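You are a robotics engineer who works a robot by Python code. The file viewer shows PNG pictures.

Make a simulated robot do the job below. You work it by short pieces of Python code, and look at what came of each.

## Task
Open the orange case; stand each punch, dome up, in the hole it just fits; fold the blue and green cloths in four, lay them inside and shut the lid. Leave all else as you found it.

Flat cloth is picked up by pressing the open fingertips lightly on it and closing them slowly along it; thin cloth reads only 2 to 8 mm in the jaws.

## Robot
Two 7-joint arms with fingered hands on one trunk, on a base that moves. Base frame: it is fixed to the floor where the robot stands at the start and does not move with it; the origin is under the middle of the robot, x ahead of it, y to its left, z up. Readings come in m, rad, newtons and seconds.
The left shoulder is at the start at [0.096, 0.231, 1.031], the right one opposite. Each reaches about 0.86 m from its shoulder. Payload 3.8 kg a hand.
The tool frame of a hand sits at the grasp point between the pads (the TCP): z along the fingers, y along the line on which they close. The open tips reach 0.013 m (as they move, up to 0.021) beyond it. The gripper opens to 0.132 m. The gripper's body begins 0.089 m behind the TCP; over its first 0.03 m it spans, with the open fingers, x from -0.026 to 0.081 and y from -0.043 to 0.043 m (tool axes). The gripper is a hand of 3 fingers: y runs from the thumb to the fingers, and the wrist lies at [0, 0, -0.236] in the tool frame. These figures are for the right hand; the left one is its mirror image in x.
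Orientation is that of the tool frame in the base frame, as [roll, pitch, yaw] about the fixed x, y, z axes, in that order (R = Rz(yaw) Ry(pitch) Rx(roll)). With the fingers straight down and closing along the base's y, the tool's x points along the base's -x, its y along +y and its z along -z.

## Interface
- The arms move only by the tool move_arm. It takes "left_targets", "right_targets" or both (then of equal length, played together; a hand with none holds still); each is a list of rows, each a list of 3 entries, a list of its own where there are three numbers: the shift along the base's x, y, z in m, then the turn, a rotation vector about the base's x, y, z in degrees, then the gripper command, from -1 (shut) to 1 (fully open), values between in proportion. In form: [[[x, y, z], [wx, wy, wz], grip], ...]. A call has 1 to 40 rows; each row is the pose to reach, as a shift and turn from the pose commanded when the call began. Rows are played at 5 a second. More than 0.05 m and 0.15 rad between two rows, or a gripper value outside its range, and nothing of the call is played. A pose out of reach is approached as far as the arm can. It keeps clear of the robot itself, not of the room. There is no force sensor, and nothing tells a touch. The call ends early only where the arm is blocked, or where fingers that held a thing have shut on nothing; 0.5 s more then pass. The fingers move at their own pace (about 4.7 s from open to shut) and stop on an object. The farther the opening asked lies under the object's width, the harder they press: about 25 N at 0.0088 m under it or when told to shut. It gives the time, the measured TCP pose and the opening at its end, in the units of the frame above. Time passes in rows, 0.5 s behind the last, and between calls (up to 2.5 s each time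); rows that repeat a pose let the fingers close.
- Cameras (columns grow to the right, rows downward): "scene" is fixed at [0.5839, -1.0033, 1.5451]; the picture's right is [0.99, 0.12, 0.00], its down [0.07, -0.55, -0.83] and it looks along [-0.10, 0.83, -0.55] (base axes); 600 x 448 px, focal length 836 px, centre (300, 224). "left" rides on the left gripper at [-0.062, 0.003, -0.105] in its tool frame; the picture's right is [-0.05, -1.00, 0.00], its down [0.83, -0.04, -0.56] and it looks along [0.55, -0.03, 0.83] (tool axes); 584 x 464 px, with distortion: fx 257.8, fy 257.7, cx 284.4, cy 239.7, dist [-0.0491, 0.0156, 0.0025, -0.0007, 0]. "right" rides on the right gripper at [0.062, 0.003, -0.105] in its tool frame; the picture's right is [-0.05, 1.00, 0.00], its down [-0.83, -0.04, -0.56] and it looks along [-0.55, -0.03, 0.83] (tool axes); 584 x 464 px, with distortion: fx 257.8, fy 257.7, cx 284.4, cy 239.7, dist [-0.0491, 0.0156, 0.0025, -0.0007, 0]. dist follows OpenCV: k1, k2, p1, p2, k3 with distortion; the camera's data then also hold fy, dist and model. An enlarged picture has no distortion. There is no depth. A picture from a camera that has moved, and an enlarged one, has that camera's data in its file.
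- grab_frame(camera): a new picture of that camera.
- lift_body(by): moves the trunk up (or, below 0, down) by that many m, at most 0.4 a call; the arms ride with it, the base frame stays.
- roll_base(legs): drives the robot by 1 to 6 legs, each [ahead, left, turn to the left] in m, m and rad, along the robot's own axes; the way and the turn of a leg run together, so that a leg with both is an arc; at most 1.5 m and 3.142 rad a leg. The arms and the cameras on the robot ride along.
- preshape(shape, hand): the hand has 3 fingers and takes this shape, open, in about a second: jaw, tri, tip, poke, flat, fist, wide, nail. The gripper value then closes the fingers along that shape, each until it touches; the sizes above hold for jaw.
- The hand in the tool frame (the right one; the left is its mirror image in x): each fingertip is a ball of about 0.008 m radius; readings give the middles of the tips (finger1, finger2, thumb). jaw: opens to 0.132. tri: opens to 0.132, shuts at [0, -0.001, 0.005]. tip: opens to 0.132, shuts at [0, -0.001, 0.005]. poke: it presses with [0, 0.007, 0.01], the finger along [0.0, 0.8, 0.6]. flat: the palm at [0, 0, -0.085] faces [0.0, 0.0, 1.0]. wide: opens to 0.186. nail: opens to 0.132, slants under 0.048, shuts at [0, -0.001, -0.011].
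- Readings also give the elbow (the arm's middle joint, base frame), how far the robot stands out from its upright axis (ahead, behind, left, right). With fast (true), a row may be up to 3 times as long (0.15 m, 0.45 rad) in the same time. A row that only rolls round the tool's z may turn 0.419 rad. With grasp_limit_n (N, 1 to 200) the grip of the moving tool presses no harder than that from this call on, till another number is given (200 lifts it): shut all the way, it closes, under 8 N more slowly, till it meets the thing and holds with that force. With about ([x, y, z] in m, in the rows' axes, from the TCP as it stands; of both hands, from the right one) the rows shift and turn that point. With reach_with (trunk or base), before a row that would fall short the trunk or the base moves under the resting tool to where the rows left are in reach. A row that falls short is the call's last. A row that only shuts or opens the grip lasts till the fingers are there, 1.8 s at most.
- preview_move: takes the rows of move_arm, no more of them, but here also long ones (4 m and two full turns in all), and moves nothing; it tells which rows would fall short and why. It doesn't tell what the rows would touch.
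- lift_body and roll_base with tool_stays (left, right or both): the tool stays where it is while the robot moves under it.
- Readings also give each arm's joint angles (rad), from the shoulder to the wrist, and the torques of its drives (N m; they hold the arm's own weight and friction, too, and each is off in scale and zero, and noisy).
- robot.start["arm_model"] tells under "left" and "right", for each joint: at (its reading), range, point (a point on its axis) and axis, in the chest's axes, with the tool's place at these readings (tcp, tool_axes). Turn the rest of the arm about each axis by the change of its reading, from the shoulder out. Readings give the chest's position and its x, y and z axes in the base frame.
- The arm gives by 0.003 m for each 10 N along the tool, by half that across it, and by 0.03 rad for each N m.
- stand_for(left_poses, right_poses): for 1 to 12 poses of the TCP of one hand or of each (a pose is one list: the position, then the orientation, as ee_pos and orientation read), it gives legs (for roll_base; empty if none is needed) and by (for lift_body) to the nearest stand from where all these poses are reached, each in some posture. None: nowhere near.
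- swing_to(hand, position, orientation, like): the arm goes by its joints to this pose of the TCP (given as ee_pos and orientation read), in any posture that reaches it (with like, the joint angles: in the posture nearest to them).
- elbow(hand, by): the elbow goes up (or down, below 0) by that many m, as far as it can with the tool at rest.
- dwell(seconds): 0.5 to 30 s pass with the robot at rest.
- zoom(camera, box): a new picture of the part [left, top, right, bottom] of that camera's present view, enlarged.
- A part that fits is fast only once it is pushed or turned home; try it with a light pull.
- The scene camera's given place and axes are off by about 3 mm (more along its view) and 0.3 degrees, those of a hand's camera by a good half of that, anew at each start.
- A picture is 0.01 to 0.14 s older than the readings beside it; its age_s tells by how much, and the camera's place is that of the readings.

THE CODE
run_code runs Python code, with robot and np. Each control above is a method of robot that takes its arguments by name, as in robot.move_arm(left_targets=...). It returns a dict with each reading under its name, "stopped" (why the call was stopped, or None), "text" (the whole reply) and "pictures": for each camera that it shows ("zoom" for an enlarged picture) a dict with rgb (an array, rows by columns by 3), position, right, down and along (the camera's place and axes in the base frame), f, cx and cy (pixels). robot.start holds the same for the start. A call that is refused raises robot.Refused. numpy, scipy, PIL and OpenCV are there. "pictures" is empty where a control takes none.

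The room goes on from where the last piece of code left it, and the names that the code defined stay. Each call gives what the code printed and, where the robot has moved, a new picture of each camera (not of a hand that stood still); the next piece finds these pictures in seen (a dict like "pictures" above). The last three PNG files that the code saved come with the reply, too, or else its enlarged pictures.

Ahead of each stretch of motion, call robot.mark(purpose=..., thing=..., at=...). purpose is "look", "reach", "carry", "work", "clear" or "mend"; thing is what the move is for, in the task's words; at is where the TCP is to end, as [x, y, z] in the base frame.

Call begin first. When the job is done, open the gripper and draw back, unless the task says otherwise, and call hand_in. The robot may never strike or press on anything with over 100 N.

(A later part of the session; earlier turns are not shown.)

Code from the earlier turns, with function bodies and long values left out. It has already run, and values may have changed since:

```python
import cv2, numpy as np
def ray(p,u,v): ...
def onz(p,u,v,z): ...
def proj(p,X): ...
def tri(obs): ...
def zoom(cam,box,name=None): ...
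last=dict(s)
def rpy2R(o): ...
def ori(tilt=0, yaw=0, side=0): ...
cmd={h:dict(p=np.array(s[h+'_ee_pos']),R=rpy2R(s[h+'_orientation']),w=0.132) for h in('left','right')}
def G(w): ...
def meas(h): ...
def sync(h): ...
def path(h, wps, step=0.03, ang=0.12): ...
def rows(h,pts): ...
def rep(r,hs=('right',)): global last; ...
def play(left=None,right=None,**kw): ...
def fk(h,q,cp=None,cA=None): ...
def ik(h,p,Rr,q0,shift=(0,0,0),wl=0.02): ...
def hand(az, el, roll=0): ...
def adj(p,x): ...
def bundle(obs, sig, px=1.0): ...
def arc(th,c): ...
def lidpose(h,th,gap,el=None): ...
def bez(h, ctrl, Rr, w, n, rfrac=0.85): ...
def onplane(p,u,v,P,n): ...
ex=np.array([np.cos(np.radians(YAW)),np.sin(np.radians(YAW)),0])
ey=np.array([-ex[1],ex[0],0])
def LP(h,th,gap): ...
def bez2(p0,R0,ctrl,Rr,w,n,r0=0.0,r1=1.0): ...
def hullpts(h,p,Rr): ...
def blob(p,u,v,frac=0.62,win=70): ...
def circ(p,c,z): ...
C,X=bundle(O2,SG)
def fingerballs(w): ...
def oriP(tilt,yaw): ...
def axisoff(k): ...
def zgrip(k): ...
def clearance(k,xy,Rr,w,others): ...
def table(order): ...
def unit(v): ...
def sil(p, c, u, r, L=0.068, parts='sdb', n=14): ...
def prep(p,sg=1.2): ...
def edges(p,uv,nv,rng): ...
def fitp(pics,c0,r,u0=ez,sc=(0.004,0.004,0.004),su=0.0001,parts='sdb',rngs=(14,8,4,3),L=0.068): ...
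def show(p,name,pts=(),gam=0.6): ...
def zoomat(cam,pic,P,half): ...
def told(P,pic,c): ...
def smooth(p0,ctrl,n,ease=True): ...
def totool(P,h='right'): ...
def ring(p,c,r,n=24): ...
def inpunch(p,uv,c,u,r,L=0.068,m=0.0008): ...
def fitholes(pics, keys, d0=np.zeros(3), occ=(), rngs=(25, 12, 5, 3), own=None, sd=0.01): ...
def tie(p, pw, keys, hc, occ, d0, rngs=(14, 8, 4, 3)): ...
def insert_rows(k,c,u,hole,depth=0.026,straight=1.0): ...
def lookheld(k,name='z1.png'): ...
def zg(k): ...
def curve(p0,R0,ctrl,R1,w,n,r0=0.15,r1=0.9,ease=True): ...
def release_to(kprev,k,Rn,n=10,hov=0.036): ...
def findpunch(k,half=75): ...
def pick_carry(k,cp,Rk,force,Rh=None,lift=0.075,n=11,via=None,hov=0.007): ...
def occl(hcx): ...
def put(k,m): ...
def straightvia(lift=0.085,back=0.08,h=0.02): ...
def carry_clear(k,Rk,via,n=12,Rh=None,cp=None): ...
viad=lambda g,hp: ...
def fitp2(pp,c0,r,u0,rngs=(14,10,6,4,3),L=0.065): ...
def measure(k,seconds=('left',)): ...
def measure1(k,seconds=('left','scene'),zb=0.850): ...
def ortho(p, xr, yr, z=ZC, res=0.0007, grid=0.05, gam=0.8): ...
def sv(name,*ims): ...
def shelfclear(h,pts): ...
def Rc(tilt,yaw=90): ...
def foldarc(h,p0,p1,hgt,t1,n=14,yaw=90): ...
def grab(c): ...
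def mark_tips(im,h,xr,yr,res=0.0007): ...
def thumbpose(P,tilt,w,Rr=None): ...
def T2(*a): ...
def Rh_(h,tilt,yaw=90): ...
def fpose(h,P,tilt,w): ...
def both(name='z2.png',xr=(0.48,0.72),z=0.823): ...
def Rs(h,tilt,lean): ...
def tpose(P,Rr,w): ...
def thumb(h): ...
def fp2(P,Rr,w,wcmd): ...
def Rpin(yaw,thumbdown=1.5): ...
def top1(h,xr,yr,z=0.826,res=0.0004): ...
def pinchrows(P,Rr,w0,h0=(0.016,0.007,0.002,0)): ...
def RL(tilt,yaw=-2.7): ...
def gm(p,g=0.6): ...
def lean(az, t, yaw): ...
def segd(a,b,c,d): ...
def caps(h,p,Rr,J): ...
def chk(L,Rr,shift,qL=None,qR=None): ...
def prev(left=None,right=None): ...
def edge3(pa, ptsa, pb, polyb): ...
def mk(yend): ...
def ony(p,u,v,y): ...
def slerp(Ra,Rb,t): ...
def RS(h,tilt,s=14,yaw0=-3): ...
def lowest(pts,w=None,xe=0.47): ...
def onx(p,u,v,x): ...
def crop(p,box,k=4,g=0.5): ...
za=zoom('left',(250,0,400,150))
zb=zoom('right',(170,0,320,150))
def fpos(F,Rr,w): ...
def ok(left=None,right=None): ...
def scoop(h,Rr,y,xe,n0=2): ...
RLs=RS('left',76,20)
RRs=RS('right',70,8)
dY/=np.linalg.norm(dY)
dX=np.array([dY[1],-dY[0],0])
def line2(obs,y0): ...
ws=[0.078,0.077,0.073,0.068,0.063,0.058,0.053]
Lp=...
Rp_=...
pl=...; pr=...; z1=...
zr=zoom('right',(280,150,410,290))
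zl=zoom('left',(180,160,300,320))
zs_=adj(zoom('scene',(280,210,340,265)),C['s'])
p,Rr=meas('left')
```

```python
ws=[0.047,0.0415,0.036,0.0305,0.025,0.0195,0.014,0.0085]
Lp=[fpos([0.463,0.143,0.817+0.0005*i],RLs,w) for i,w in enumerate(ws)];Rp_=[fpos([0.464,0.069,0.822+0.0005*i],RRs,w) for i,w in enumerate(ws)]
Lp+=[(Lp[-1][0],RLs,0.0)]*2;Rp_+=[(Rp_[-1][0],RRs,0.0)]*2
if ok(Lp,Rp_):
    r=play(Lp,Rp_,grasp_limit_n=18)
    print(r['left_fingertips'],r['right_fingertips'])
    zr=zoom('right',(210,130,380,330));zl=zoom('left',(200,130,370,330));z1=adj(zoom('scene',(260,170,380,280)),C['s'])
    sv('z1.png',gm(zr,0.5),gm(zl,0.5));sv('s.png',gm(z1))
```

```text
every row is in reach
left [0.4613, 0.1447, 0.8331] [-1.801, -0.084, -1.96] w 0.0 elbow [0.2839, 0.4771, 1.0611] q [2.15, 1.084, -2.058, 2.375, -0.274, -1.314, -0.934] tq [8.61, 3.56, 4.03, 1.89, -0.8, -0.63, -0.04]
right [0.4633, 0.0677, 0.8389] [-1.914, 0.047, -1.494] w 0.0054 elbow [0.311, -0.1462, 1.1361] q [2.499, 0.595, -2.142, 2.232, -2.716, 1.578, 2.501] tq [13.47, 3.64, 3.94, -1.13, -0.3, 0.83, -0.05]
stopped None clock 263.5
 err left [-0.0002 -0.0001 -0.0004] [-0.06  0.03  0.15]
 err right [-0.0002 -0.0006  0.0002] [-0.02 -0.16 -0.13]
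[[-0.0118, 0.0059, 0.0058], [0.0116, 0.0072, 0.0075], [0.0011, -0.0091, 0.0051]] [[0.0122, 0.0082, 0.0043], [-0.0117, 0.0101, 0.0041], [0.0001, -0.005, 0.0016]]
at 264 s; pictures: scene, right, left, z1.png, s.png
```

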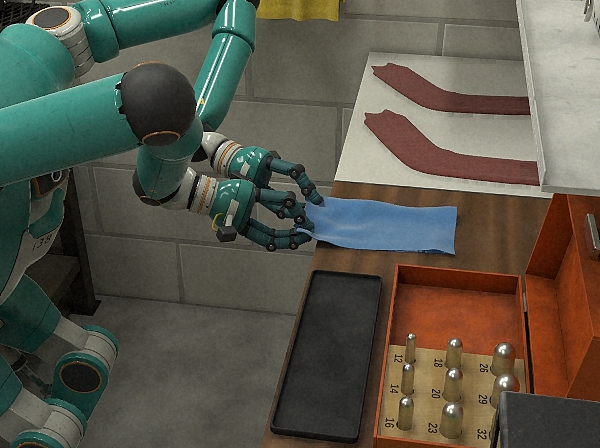

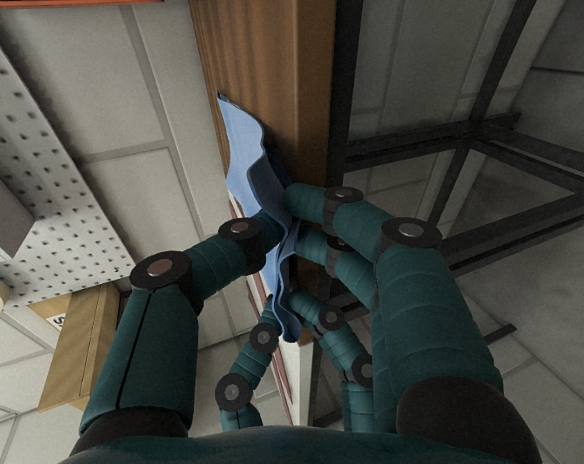

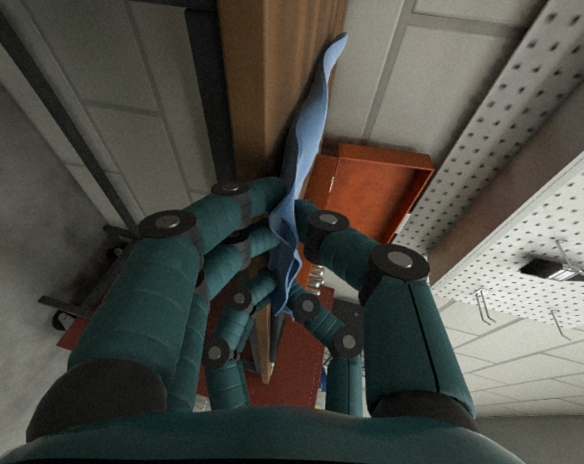

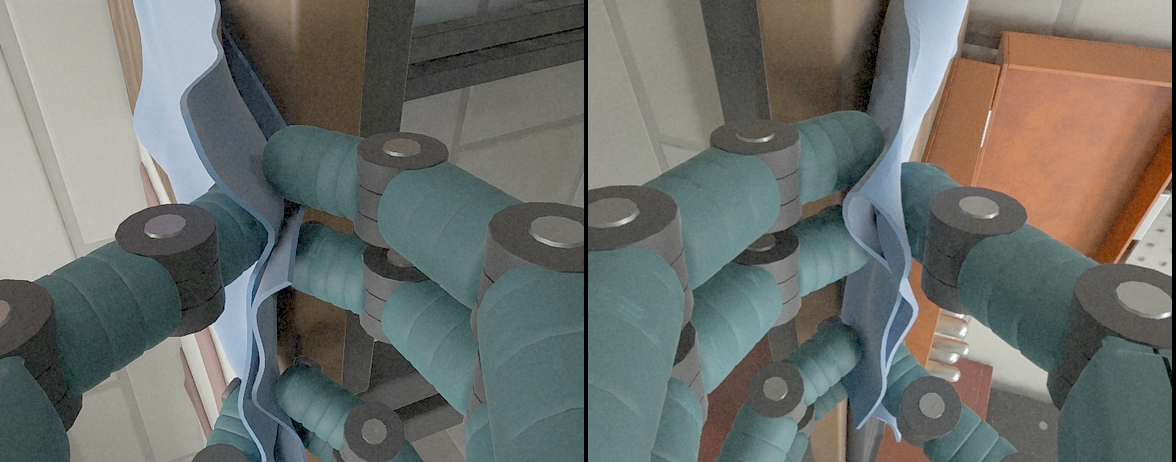

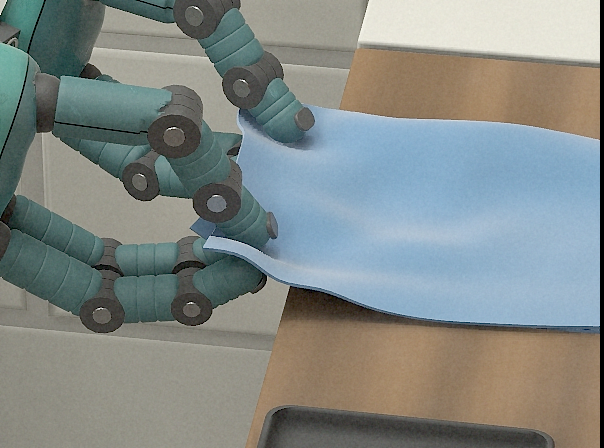

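```python
n=11
PL=np.array([0.520,0.145,1.10]);PR=PL+[0.001,-0.077,0.001]
RLh=RS('left',24,19);RRh=RS('right',24,9)
Lp=curve(cmd['left']['p'],cmd['left']['R'],[[0.468,0.145,0.90],[0.515,0.145,1.0],PL],RLh,0.0,n,0.05,0.95,ease=False)
Rp_=curve(cmd['right']['p'],cmd['right']['R'],[[0.470,0.068,0.904],[0.516,0.068,1.002],PR],RRh,0.0,n,0.05,0.95,ease=False)
qq=(None,None)
for a,b in list(zip(Lp,Rp_))[1::3]: qq=chk(a,b,(0,0,0),*qq)
if ok(Lp,Rp_):
    robot.mark(purpose='carry',thing='blue cloth',at=list(map(float,PL)))
    r=play(Lp,Rp_)
    pr=grab('right');pl=grab('left');z1=adj(zoom('scene',(250,30,490,250)),C['s'])
    sv('s.png',gm(z1)); show(pl,'l.png');show(pr,'r.png')
```

```text
L [ 2.05  1.23 -1.67  2.41  0.1  -1.14 -1.23] 0.0 0.0 el [0.26 0.52 1.06] | R [ 2.36  0.81 -1.79  2.24 -2.6   1.53  2.13] 0.0 0.0 el [ 0.31 -0.22  1.11] gap 0.031 shelf 0.397
L [ 2.14  1.29 -1.34  2.24  0.9  -1.04 -1.65] 0.0 0.0 el [0.24 0.52 1.09] | R [ 2.36  0.94 -1.46  2.07 -2.15  1.42  1.74] 0.0 0.0 el [ 0.3  -0.25  1.13] gap 0.03 shelf 0.324
L [ 2.22  1.18 -1.1   1.86  1.48 -1.27 -2.05] 0.0 0.0 el [0.26 0.49 1.11] | R [ 2.43  0.91 -1.28  1.71 -1.74  1.48  1.37] 0.0 0.0 el [ 0.29 -0.24  1.15] gap 0.029 shelf 0.257
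L [ 2.4   1.   -1.06  1.37  1.73 -1.57 -2.26] 0.0 0.0 el [0.28 0.43 1.15] | R [ 2.58  0.79 -1.26  1.23 -1.48  1.64  1.07] 0.0 0.0 el [ 0.28 -0.2   1.19] gap 0.029 shelf 0.222
every row is in reach
left [0.52, 0.1456, 1.1] [-2.698, -0.299, -1.766] w 0.0 elbow [0.2429, 0.438, 1.2079] q [2.688, 1.065, -1.56, 1.381, 2.018, -1.326, -2.344] tq [9.45, 2.76, 4.44, -1.72, -0.65, 0.25, -0.05]
right [0.5194, 0.0681, 1.1004] [-2.721, 0.141, -1.56] w 0.0054 elbow [0.2639, -0.198, 1.218] q [2.707, 0.813, -1.504, 1.239, -1.304, 1.513, 1.049] tq [14.26, 4.43, 4.63, -3.14, -0.5, 0.33, -0.03]
stopped None clock 266.9
 err left [0.     0.0006 0.    ] [ 0.13 -0.22 -0.15]
 err right [-0.0016  0.0001 -0.0006] [-0.14  0.16 -0.04]
at 267 s; pictures: scene, right, left, s.png, l.png, r.png
```

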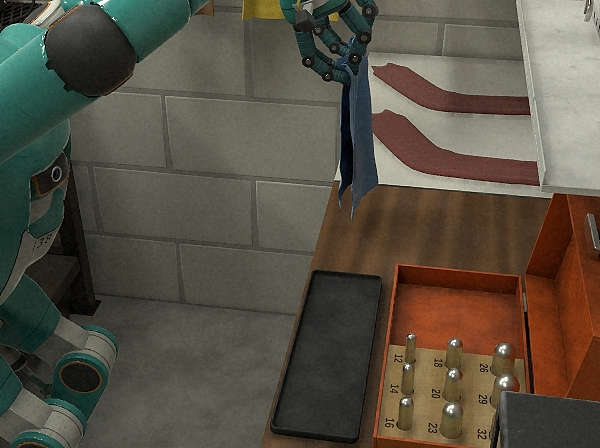

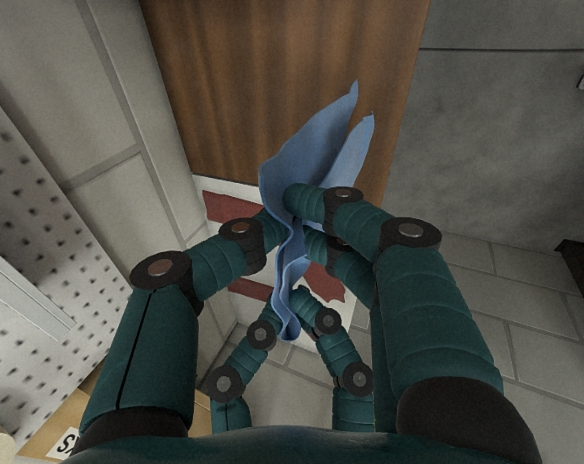

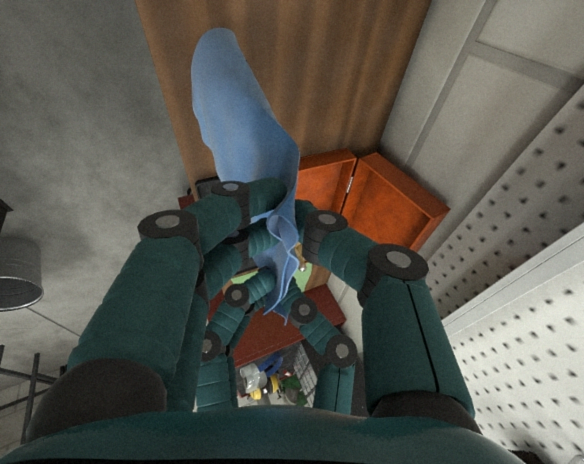

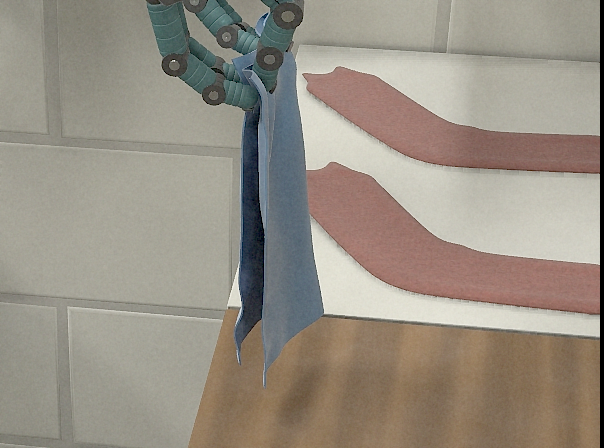

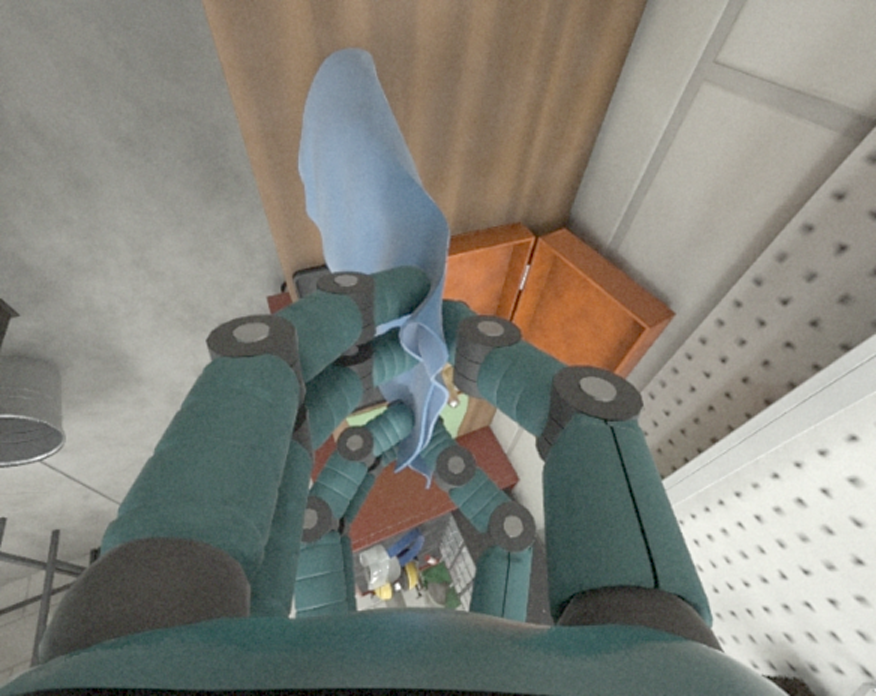

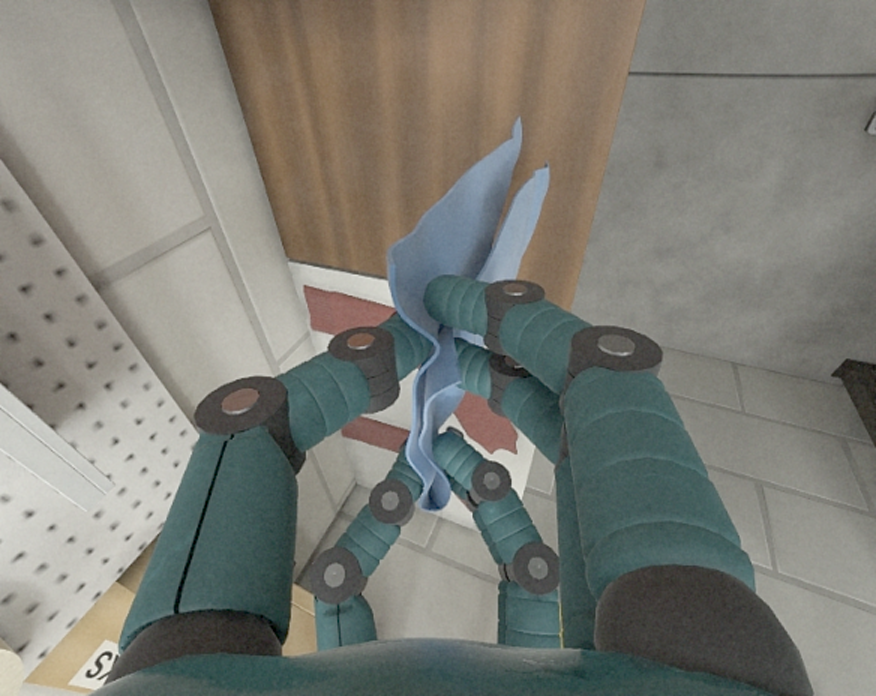

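```python
pr=grab('right');pl=grab('left');z1=adj(zoom('scene',(250,30,490,250)),C['s'])
sv('s.png',gm(z1)); show(pl,'l.png');show(pr,'r.png')
print(tri([(z1,264,388),(pr,519/1.5,117/1.5)]),tri([(z1,239,366),(pr,547/1.5,165/1.5)]),tri([(z1,323,315),(pl,370/1.5,53/1.5)]))
```

```text
(array([0.5389, 0.0444, 0.8693]), [0.007, 0.007]) (array([0.5175, 0.0777, 0.8653]), [0.0065, 0.0065]) (array([0.5745, 0.158 , 0.8658]), [0.004, 0.004])
at 269 s; pictures: s.png, l.png, r.png
```

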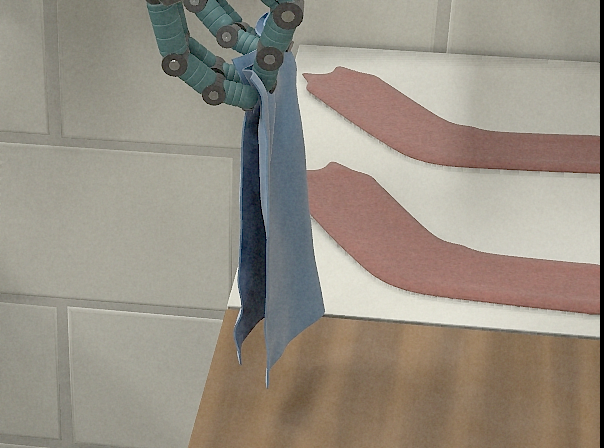

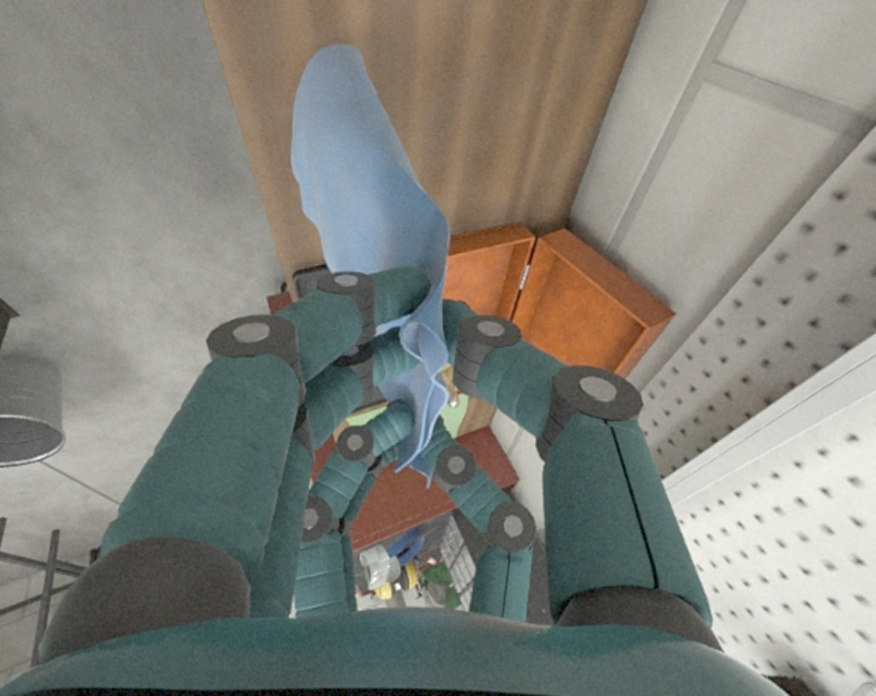

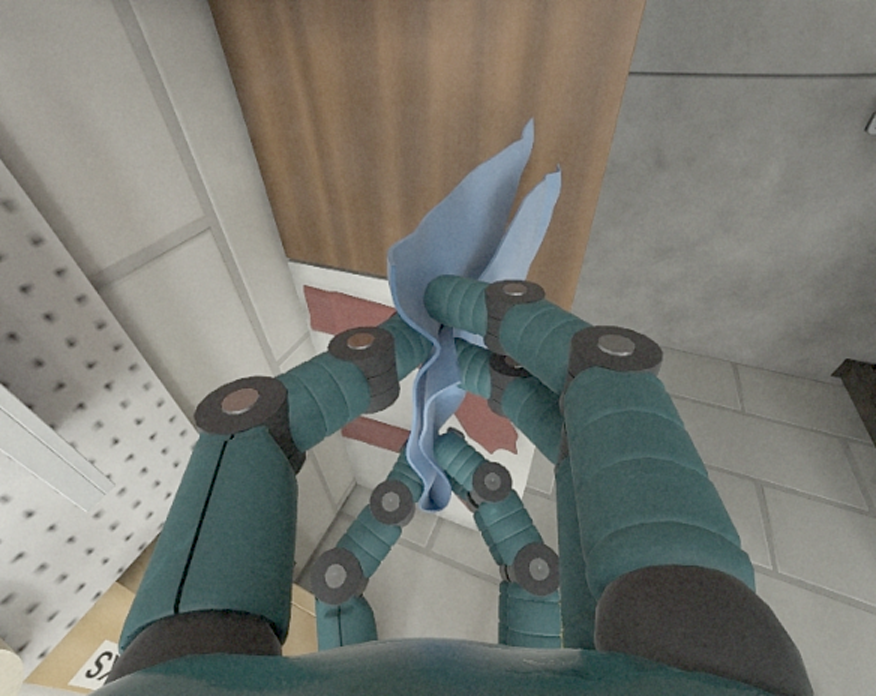

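```python
robot.mark(purpose='carry',thing='blue cloth',at=[0.603,-0.082,1.10])
r=robot.roll_base(legs=[[0.083,-0.227,0]]);rep(r,('left','right'));print(r['robot x, y, heading'],r['chest position'])
sync('left');sync('right')
```

```text
left [0.6029, -0.0802, 1.0999] [-2.698, -0.298, -1.761] w 0.0 elbow [0.324, 0.2099, 1.2081] q [2.688, 1.065, -1.559, 1.382, 2.018, -1.326, -2.344] tq [9.73, 3.3, 4.25, -1.52, -0.87, 0.17, -0.02]
right [0.6034, -0.1586, 1.1005] [-2.721, 0.142, -1.553] w 0.0054 elbow [0.3491, -0.4258, 1.2181] q [2.707, 0.813, -1.504, 1.236, -1.304, 1.513, 1.047] tq [14.66, 4.39, 4.59, -3.3, -0.53, 0.41, -0.06]
stopped None clock 272.1
[-0.0088, -0.148, 0.004] [0.0435, -0.1496, 1.0142]
at 272 s; pictures: scene, right, left
```

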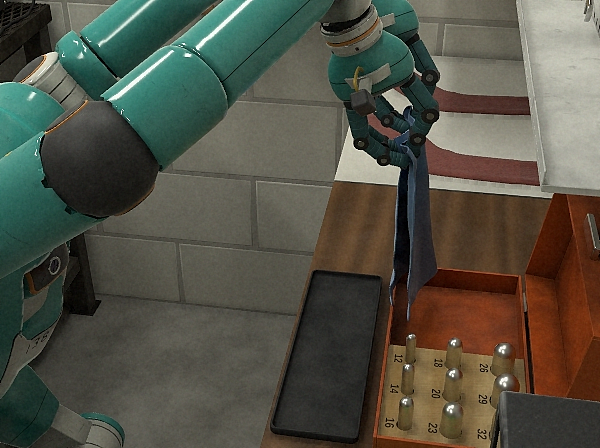

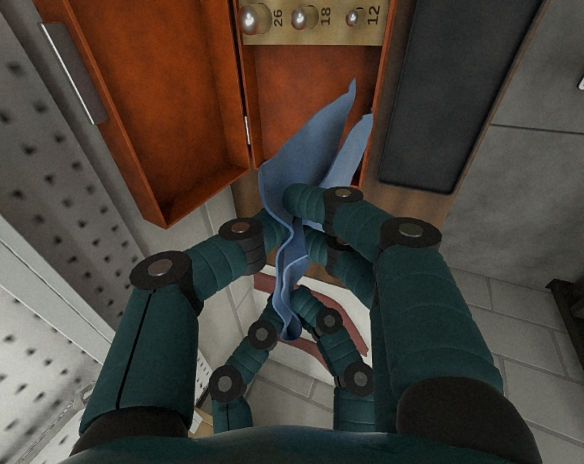

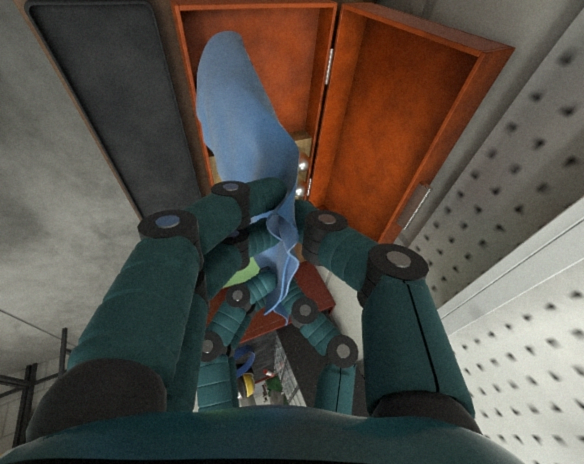

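```python
pr=grab('right');pl=grab('left');z1=adj(zoom('scene',(330,110,570,370)),C['s'])
sv('s.png',gm(z1)); show(pl,'l.png');show(pr,'r.png')
```

```text
at 273 s; pictures: s.png, l.png, r.png
```

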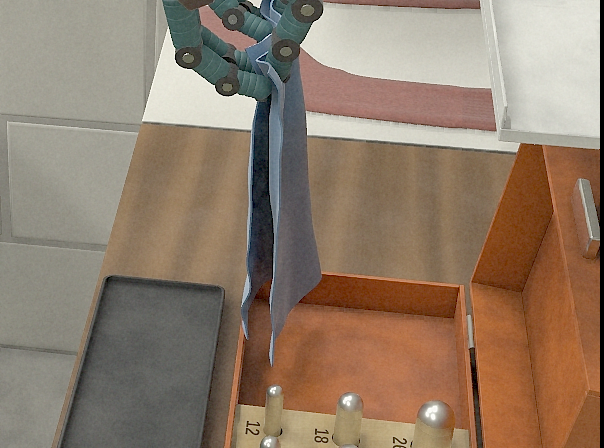

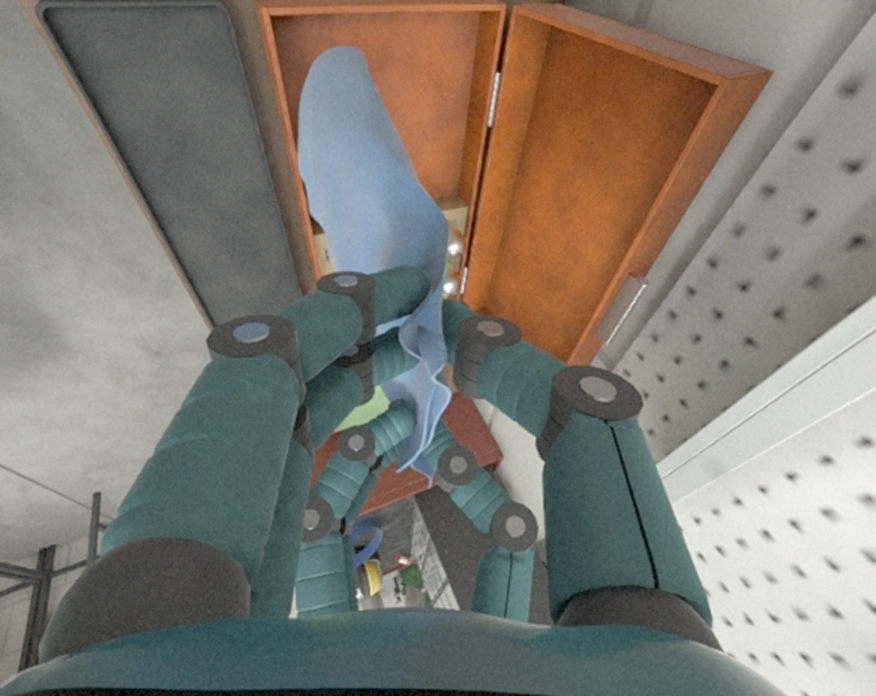

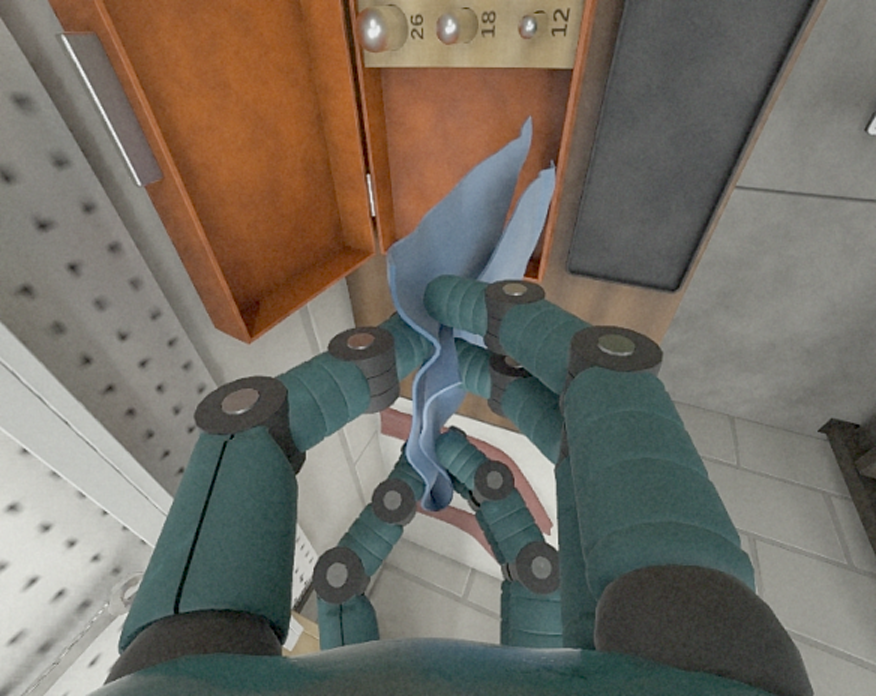

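```python
def pair(x,y,z,yaw,tilt,d=0.078,w=0.0,sl=19,sr=9):
    a=np.radians(yaw);v=np.array([-np.sin(a),np.cos(a),0])*d/2;c=np.array([x,y,z])
    return (c+v+[-0.001,0,0],RS('left',tilt,sl,yaw),w),(c-v+[0.002,0,0.001],RS('right',tilt,sr,yaw),w)
seq=[(0.603,1.088,3,22),(0.603,1.074,9,20),(0.604,1.062,11,19),(0.618,1.053,10,19),(0.638,1.041,7,20),(0.658,1.024,4,21),(0.676,1.004,1,22),(0.691,0.983,-1,23),(0.703,0.962,-3,24),(0.711,0.944,-3,24),(0.714,0.932,-3,24)]
PP_=[pair(x,-0.120,z,yw,t) for x,z,yw,t in seq];Lp=[a for a,b in PP_];Rp_=[b for a,b in PP_]
print(shelfclear('left',Lp),shelfclear('right',Rp_))
qq=(None,None)
for a,b in PP_[2::4]: qq=chk(a,b,(0,0,0),*qq)
if ok(Lp,Rp_):
    robot.mark(purpose='work',thing='blue cloth',at=list(map(float,Lp[-1][0])))
    r=play(Lp,Rp_)
    pr=grab('right');pl=grab('left');z1=adj(zoom('scene',(370,190,550,370)),C['s'])
    sv('s.png',gm(z1)); show(pl,'l.png');show(pr,'r.png')
```

```text
0.061 0.055
L [ 2.48  1.04 -1.28  1.47  1.79 -1.48 -1.96] 0.0 0.0 el [0.35 0.21 1.17] | R [ 2.54  0.8  -1.35  1.17 -1.31  1.55  0.77] 0.0 0.0 el [ 0.37 -0.43  1.18] gap 0.03 shelf 0.134
L [ 2.28  0.92 -1.18  1.22  1.67 -1.4  -2.34] 0.0 0.0 el [0.38 0.19 1.11] | R [ 2.44  0.71 -1.37  1.04 -1.48  1.44  0.85] 0.0 0.0 el [ 0.39 -0.41  1.14] gap 0.03 shelf 0.067
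L [ 2.13  0.84 -1.14  1.11  1.59 -1.28 -2.52] 0.0 0.0 el [0.4  0.18 1.06] | R [ 2.32  0.66 -1.39  1.01 -1.6   1.32  0.91] 0.0 0.0 el [ 0.41 -0.4   1.1 ] gap 0.03 shelf 0.065
every row is in reach
left [0.7155, -0.0817, 0.9314] [-2.7, -0.304, -1.765] w 0.0 elbow [0.3859, 0.1739, 1.1129] q [2.328, 0.885, -1.546, 1.115, 1.894, -1.087, -2.555] tq [12.36, 5.1, 4.55, -0.45, -0.48, 0.58, 0.04]
right [0.7144, -0.1586, 0.9327] [-2.718, 0.14, -1.558] w 0.0054 elbow [0.4, -0.3939, 1.123] q [2.402, 0.663, -1.578, 1.002, -1.449, 1.232, 0.902] tq [17.91, 5.84, 4.9, -2.86, -0.34, 0.19, -0.09]
stopped None clock 275.8
 err left [ 0.0005 -0.0006 -0.0006] [-0.13 -0.06 -0.13]
 err right [ 0.0004  0.0003 -0.0003] [-0.19 -0.01  0.05]
at 276 s; pictures: scene, right, left, s.png, l.png, r.png
```

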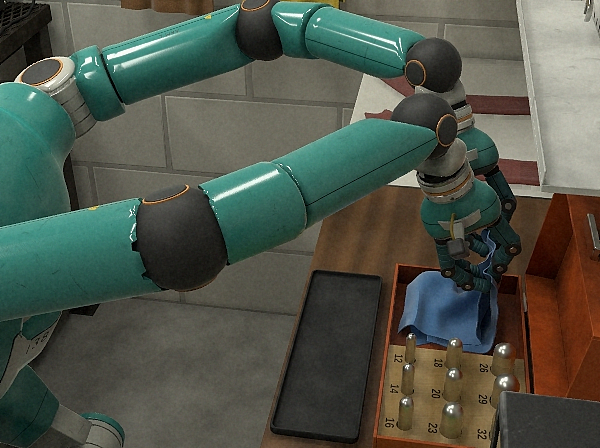

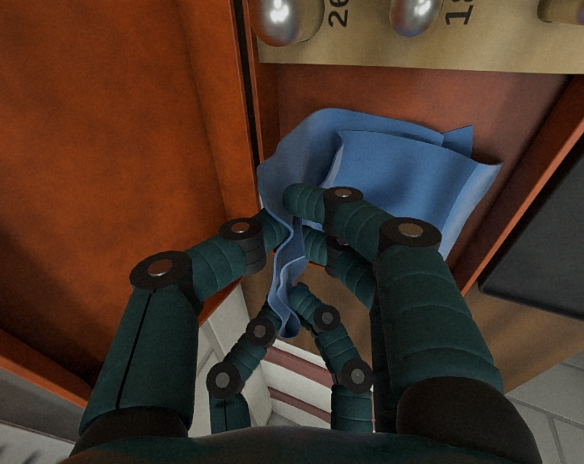

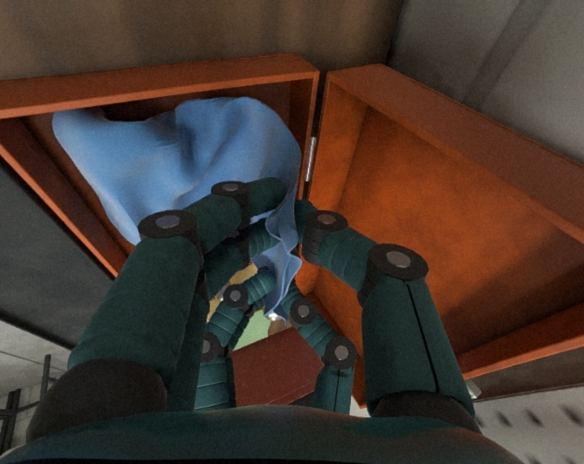

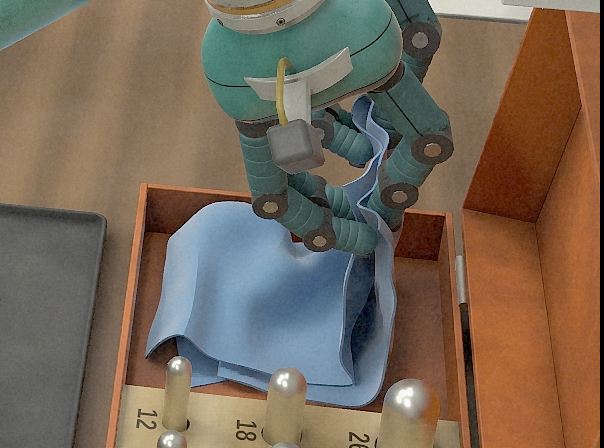

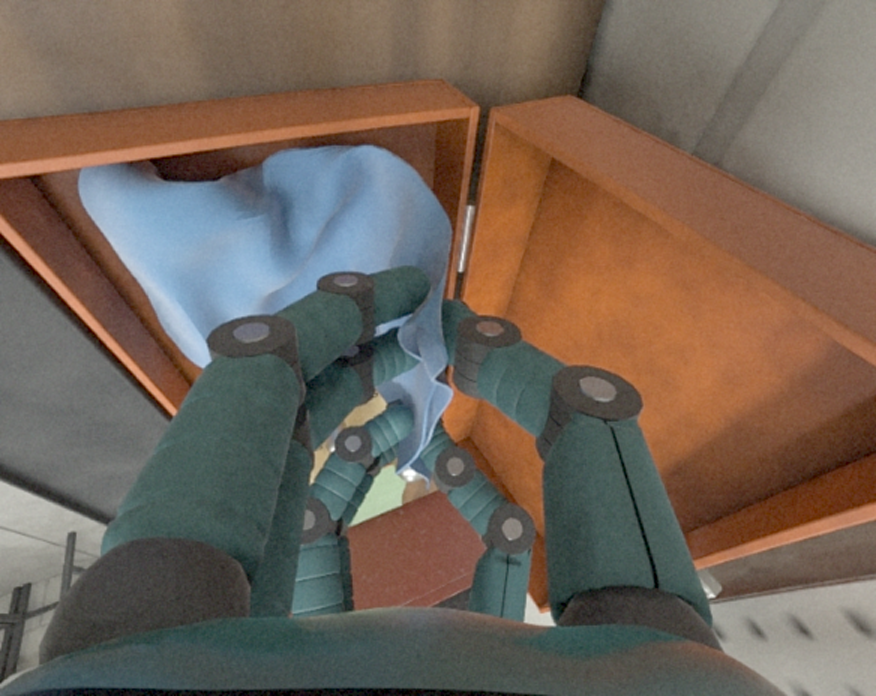

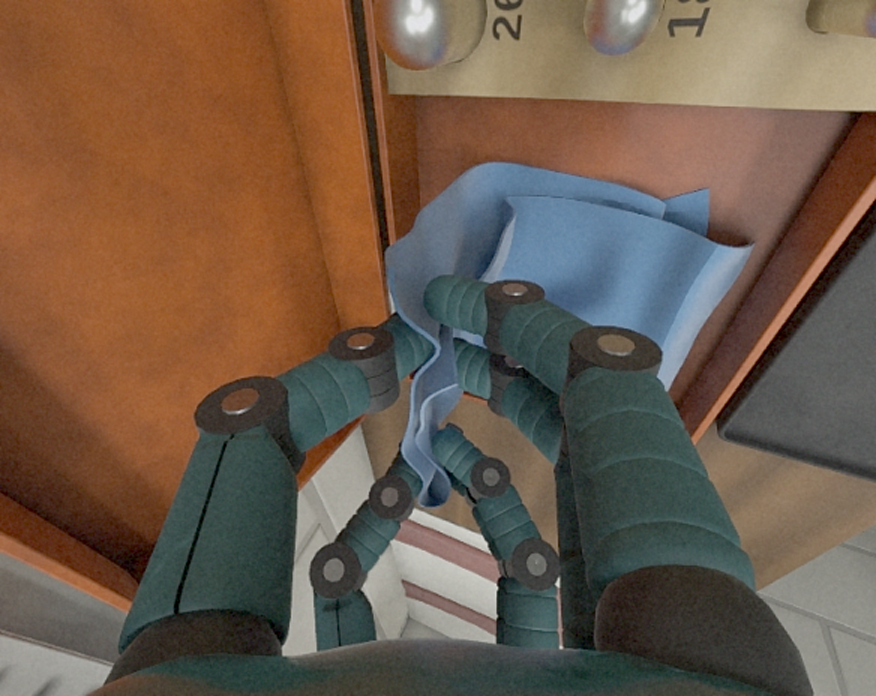

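```python
xr=(0.56,0.80);yr=(-0.24,-0.02)
sv('z1.png',ortho(pr,xr,yr,z=0.83,res=0.0005,grid=0.02),ortho(pl,xr,yr,z=0.835,res=0.0005,grid=0.02),ortho(z1,xr,yr,z=0.83,res=0.0005,grid=0.02))
print(tri([(z1,146,358),(pr,753/1.5,245/1.5)]),tri([(z1,218,376),(pr,662/1.5,218/1.5)]))
def wallclear(pts,w=None):
    out=[]
    for p,Rr,ww in pts:
        B=fingerballs(max(0.0065,ww) if w is None else w);Q=p+Rr.apply(B[:,:3]);q=Q-np.array([0.600,-0.038,0]);u=q@ex;v=q@ey
        d1=np.hypot(np.maximum(0,np.maximum(u-0.005,-u)),np.maximum(0,Q[:,2]-0.854))-B[:,3]
        d2=np.hypot(np.maximum(0,np.maximum(-v-0.005,v)),np.maximum(0,Q[:,2]-0.854))-B[:,3]
        out.append((round(float(d1.min()),3),round(float(d2.min()),3),round(float((Q[:,2]-B[:,3]).min()),3)))
    return out
a,b=pair(0.646,-0.121,0.860,-3,14)
print(wallclear([a,b]),wallclear([a,b],0.028),ex,ey)
```

```text
(array([ 0.6079, -0.1505,  0.8196]), [0.0003, 0.0003]) (array([ 0.646 , -0.1588,  0.8182]), [0.0005, 0.0005])
[(0.01, 0.012, 0.841), (0.014, 0.094, 0.844)] [(0.003, 0.012, 0.838), (0.007, 0.094, 0.841)] [ 0.9989 -0.0471  0.    ] [0.0471 0.9989 0.    ]
at 276 s; pictures: z1.png
```

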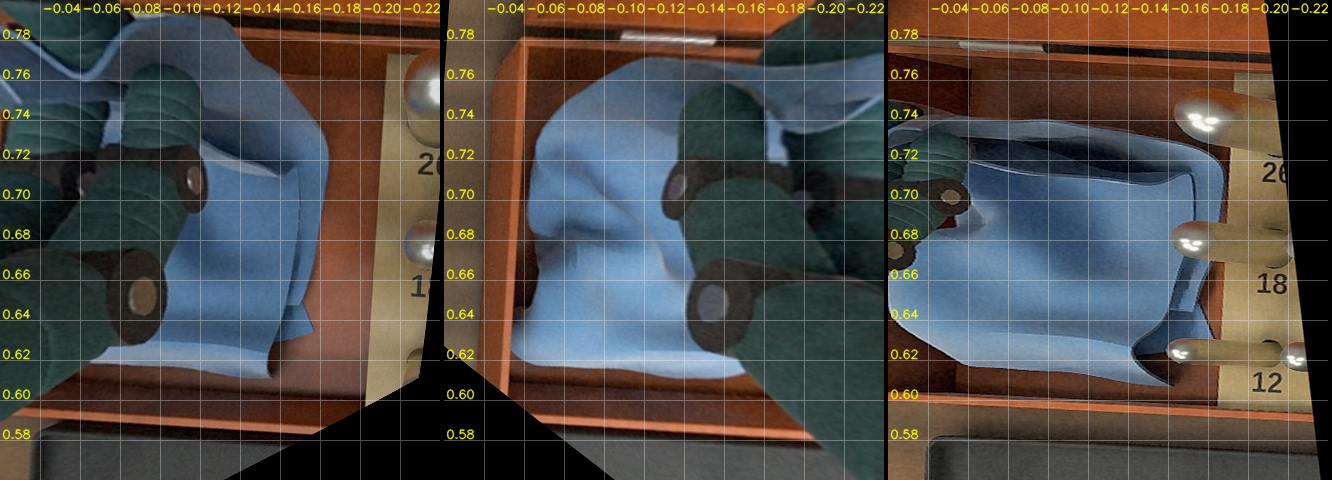

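```python
za=zoom('right',(400,100,520,190));zb=zoom('scene',(405,295,475,350))
sv('z1.png',gm(za,0.5),gm(zb,0.5))
```

```text
at 276 s; pictures: z1.png
```

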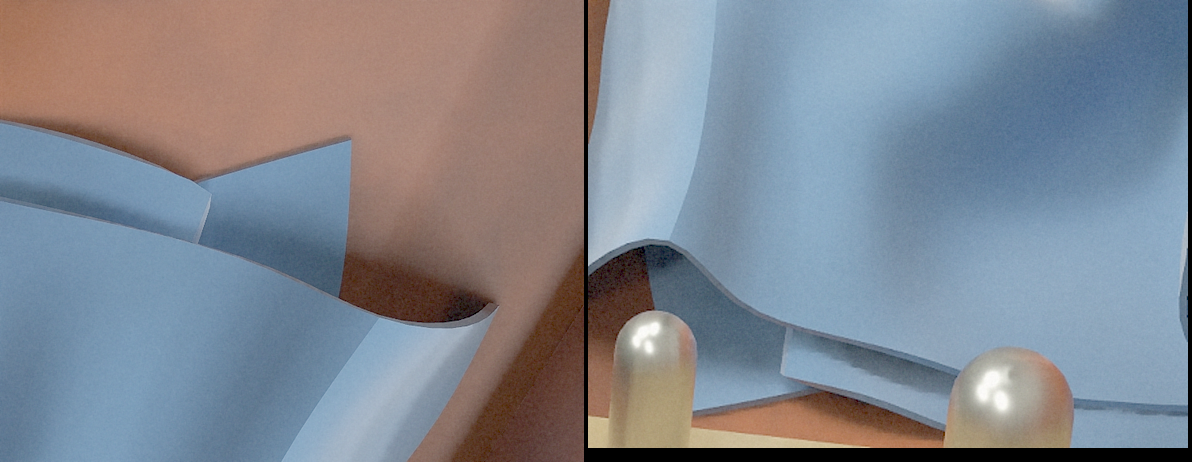

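```python
seq=[(0.703,-0.119,0.929,23),(0.688,-0.118,0.920,21),(0.673,-0.117,0.907,19),(0.661,-0.116,0.892,17),(0.652,-0.115,0.876,15),(0.648,-0.115,0.862,14)]
PP_=[pair(x,y,z,-3,t) for x,y,z,t in seq];Lp=[a for a,b in PP_];Rp_=[b for a,b in PP_]
print(wallclear(PP_[-1]),wallclear(PP_[-1],0.028))
if ok(Lp,Rp_):
    robot.mark(purpose='work',thing='blue cloth',at=list(map(float,Lp[-1][0])))
    r=play(Lp,Rp_)
    pr=grab('right');pl=grab('left');z1=adj(zoom('scene',(370,210,550,370)),C['s'])
    sv('s.png',gm(z1)); show(pl,'l.png');show(pr,'r.png')
```

```text
[(0.013, 0.008, 0.843), (0.017, 0.088, 0.846)] [(0.006, 0.007, 0.84), (0.01, 0.088, 0.843)]
every row is in reach
left [0.6492, -0.0768, 0.8621] [-2.878, -0.321, -1.708] w 0.0 elbow [0.3791, 0.2062, 1.0958] q [2.251, 0.974, -1.576, 1.365, 1.908, -1.079, -2.412] tq [11.06, 4.72, 4.71, -0.91, -0.4, 0.34, -0.06]
right [0.6478, -0.1539, 0.8631] [-2.888, 0.15, -1.587] w 0.0054 elbow [0.403, -0.4209, 1.1062] q [2.328, 0.733, -1.595, 1.255, -1.4, 1.227, 1.061] tq [16.99, 4.62, 5.09, -2.54, -0.19, 0.24, -0.09]
stopped None clock 277.6
 err left [ 0.0002 -0.0007  0.0001] [-0.02 -0.31  0.  ]
 err right [-0.0002  0.      0.0001] [-0.14 -0.36 -0.18]
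at 278 s; pictures: scene, right, left, s.png, l.png, r.png
```

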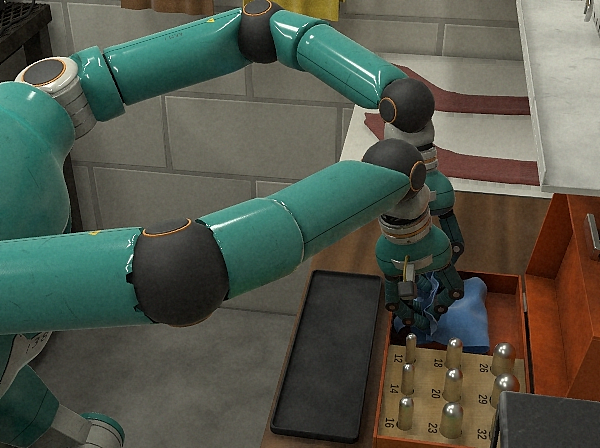

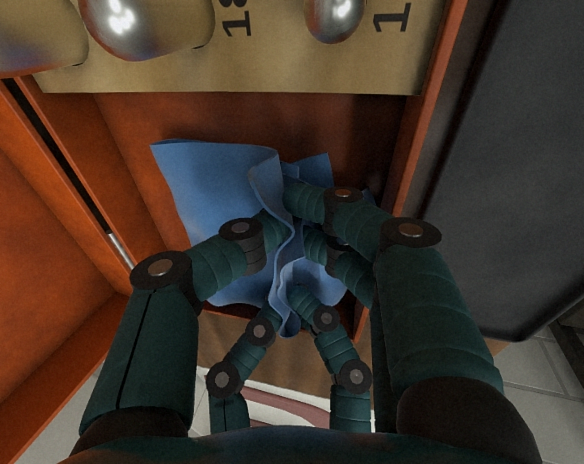

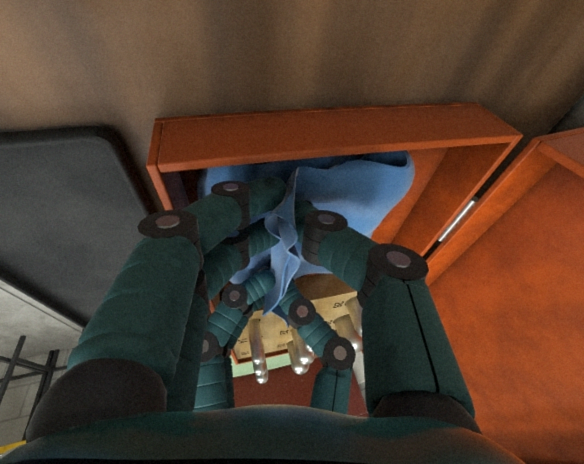

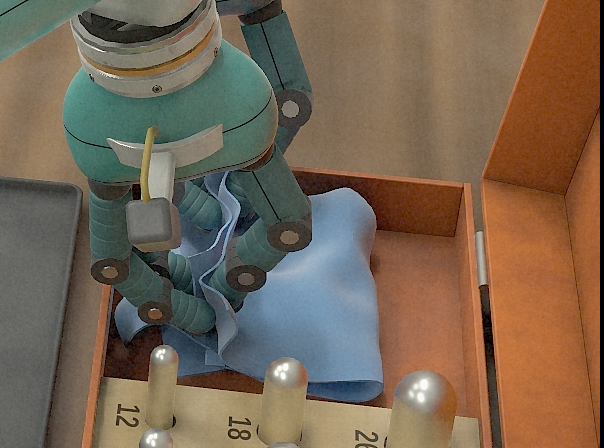

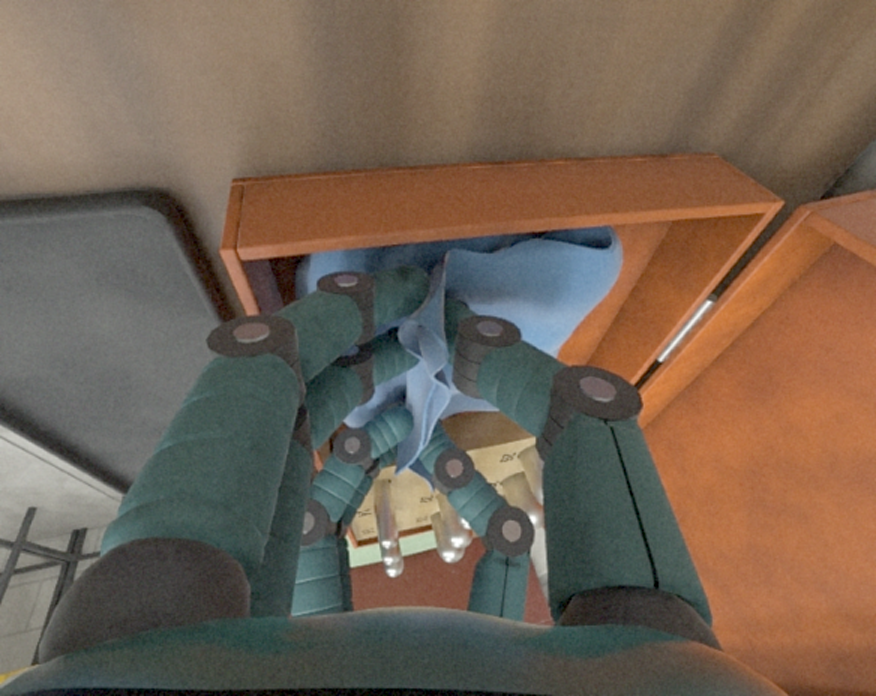

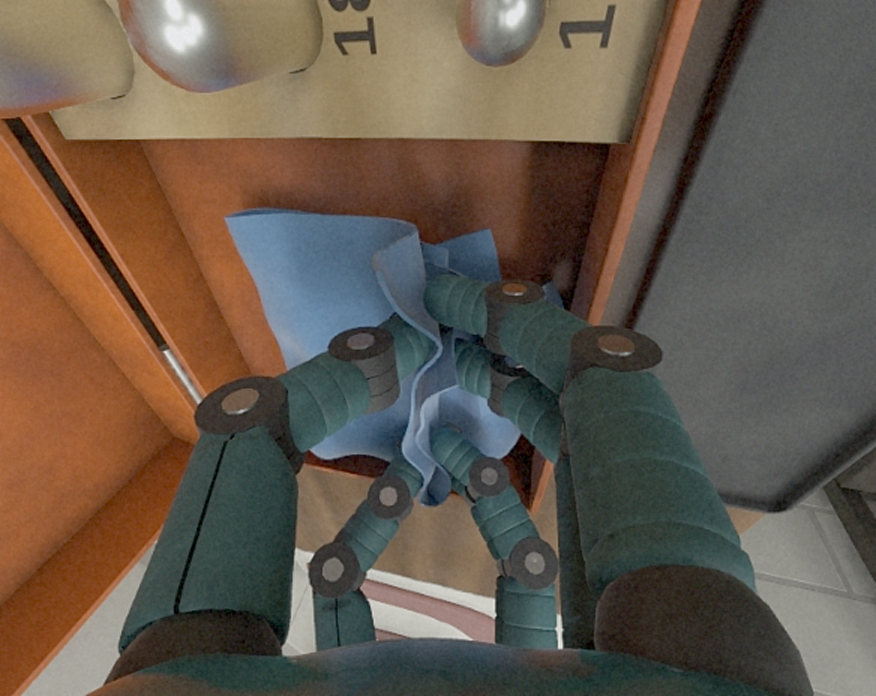

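```python
seq=[(0.646,0.864,15,0.0),(0.646,0.864,15,0.028),(0.644,0.874,16,0.028),(0.642,0.89,16,0.028),(0.640,0.91,16,0.028)]
PP_=[pair(x,-0.115,z,-3,t,w=w) for x,z,t,w in seq];Lp=[a for a,b in PP_];Rp_=[b for a,b in PP_]
print(wallclear(Lp),wallclear(Rp_))
robot.mark(purpose='clear',thing='blue cloth',at=list(map(float,Lp[-1][0])))
r=play(Lp,Rp_)
pr=grab('right');pl=grab('left');z1=adj(zoom('scene',(370,210,550,370)),C['s'])
sv('s.png',gm(z1)); show(pl,'l.png');show(pr,'r.png')
```

```text
[(0.012, 0.009, 0.845), (0.005, 0.008, 0.842), (0.011, 0.013, 0.852), (0.022, 0.022, 0.868), (0.038, 0.039, 0.888)] [(0.016, 0.088, 0.848), (0.009, 0.088, 0.845), (0.015, 0.089, 0.854), (0.026, 0.092, 0.87), (0.041, 0.1, 0.89)]
left [0.6407, -0.0763, 0.9099] [-2.852, -0.314, -1.717] w 0.0286 elbow [0.37, 0.2119, 1.121] q [2.337, 1.012, -1.569, 1.403, 1.927, -1.133, -2.386] tq [11.24, 4.32, 5.2, 0.05, 0.0, 0.68, -0.01]
right [0.6404, -0.1541, 0.9114] [-2.857, 0.15, -1.581] w 0.0281 elbow [0.3951, -0.4269, 1.1302] q [2.403, 0.768, -1.571, 1.293, -1.388, 1.285, 1.082] tq [16.79, 3.58, 6.04, -2.39, -0.14, -0.14, -0.07]
stopped None clock 280.2
 err left [-0.0003 -0.0002 -0.0001] [ 0.28  0.23 -0.04]
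 err right [ 0.0004 -0.0002  0.0004] [-0.06 -0.12 -0.1 ]
at 280 s; pictures: scene, right, left, s.png, l.png, r.png
```

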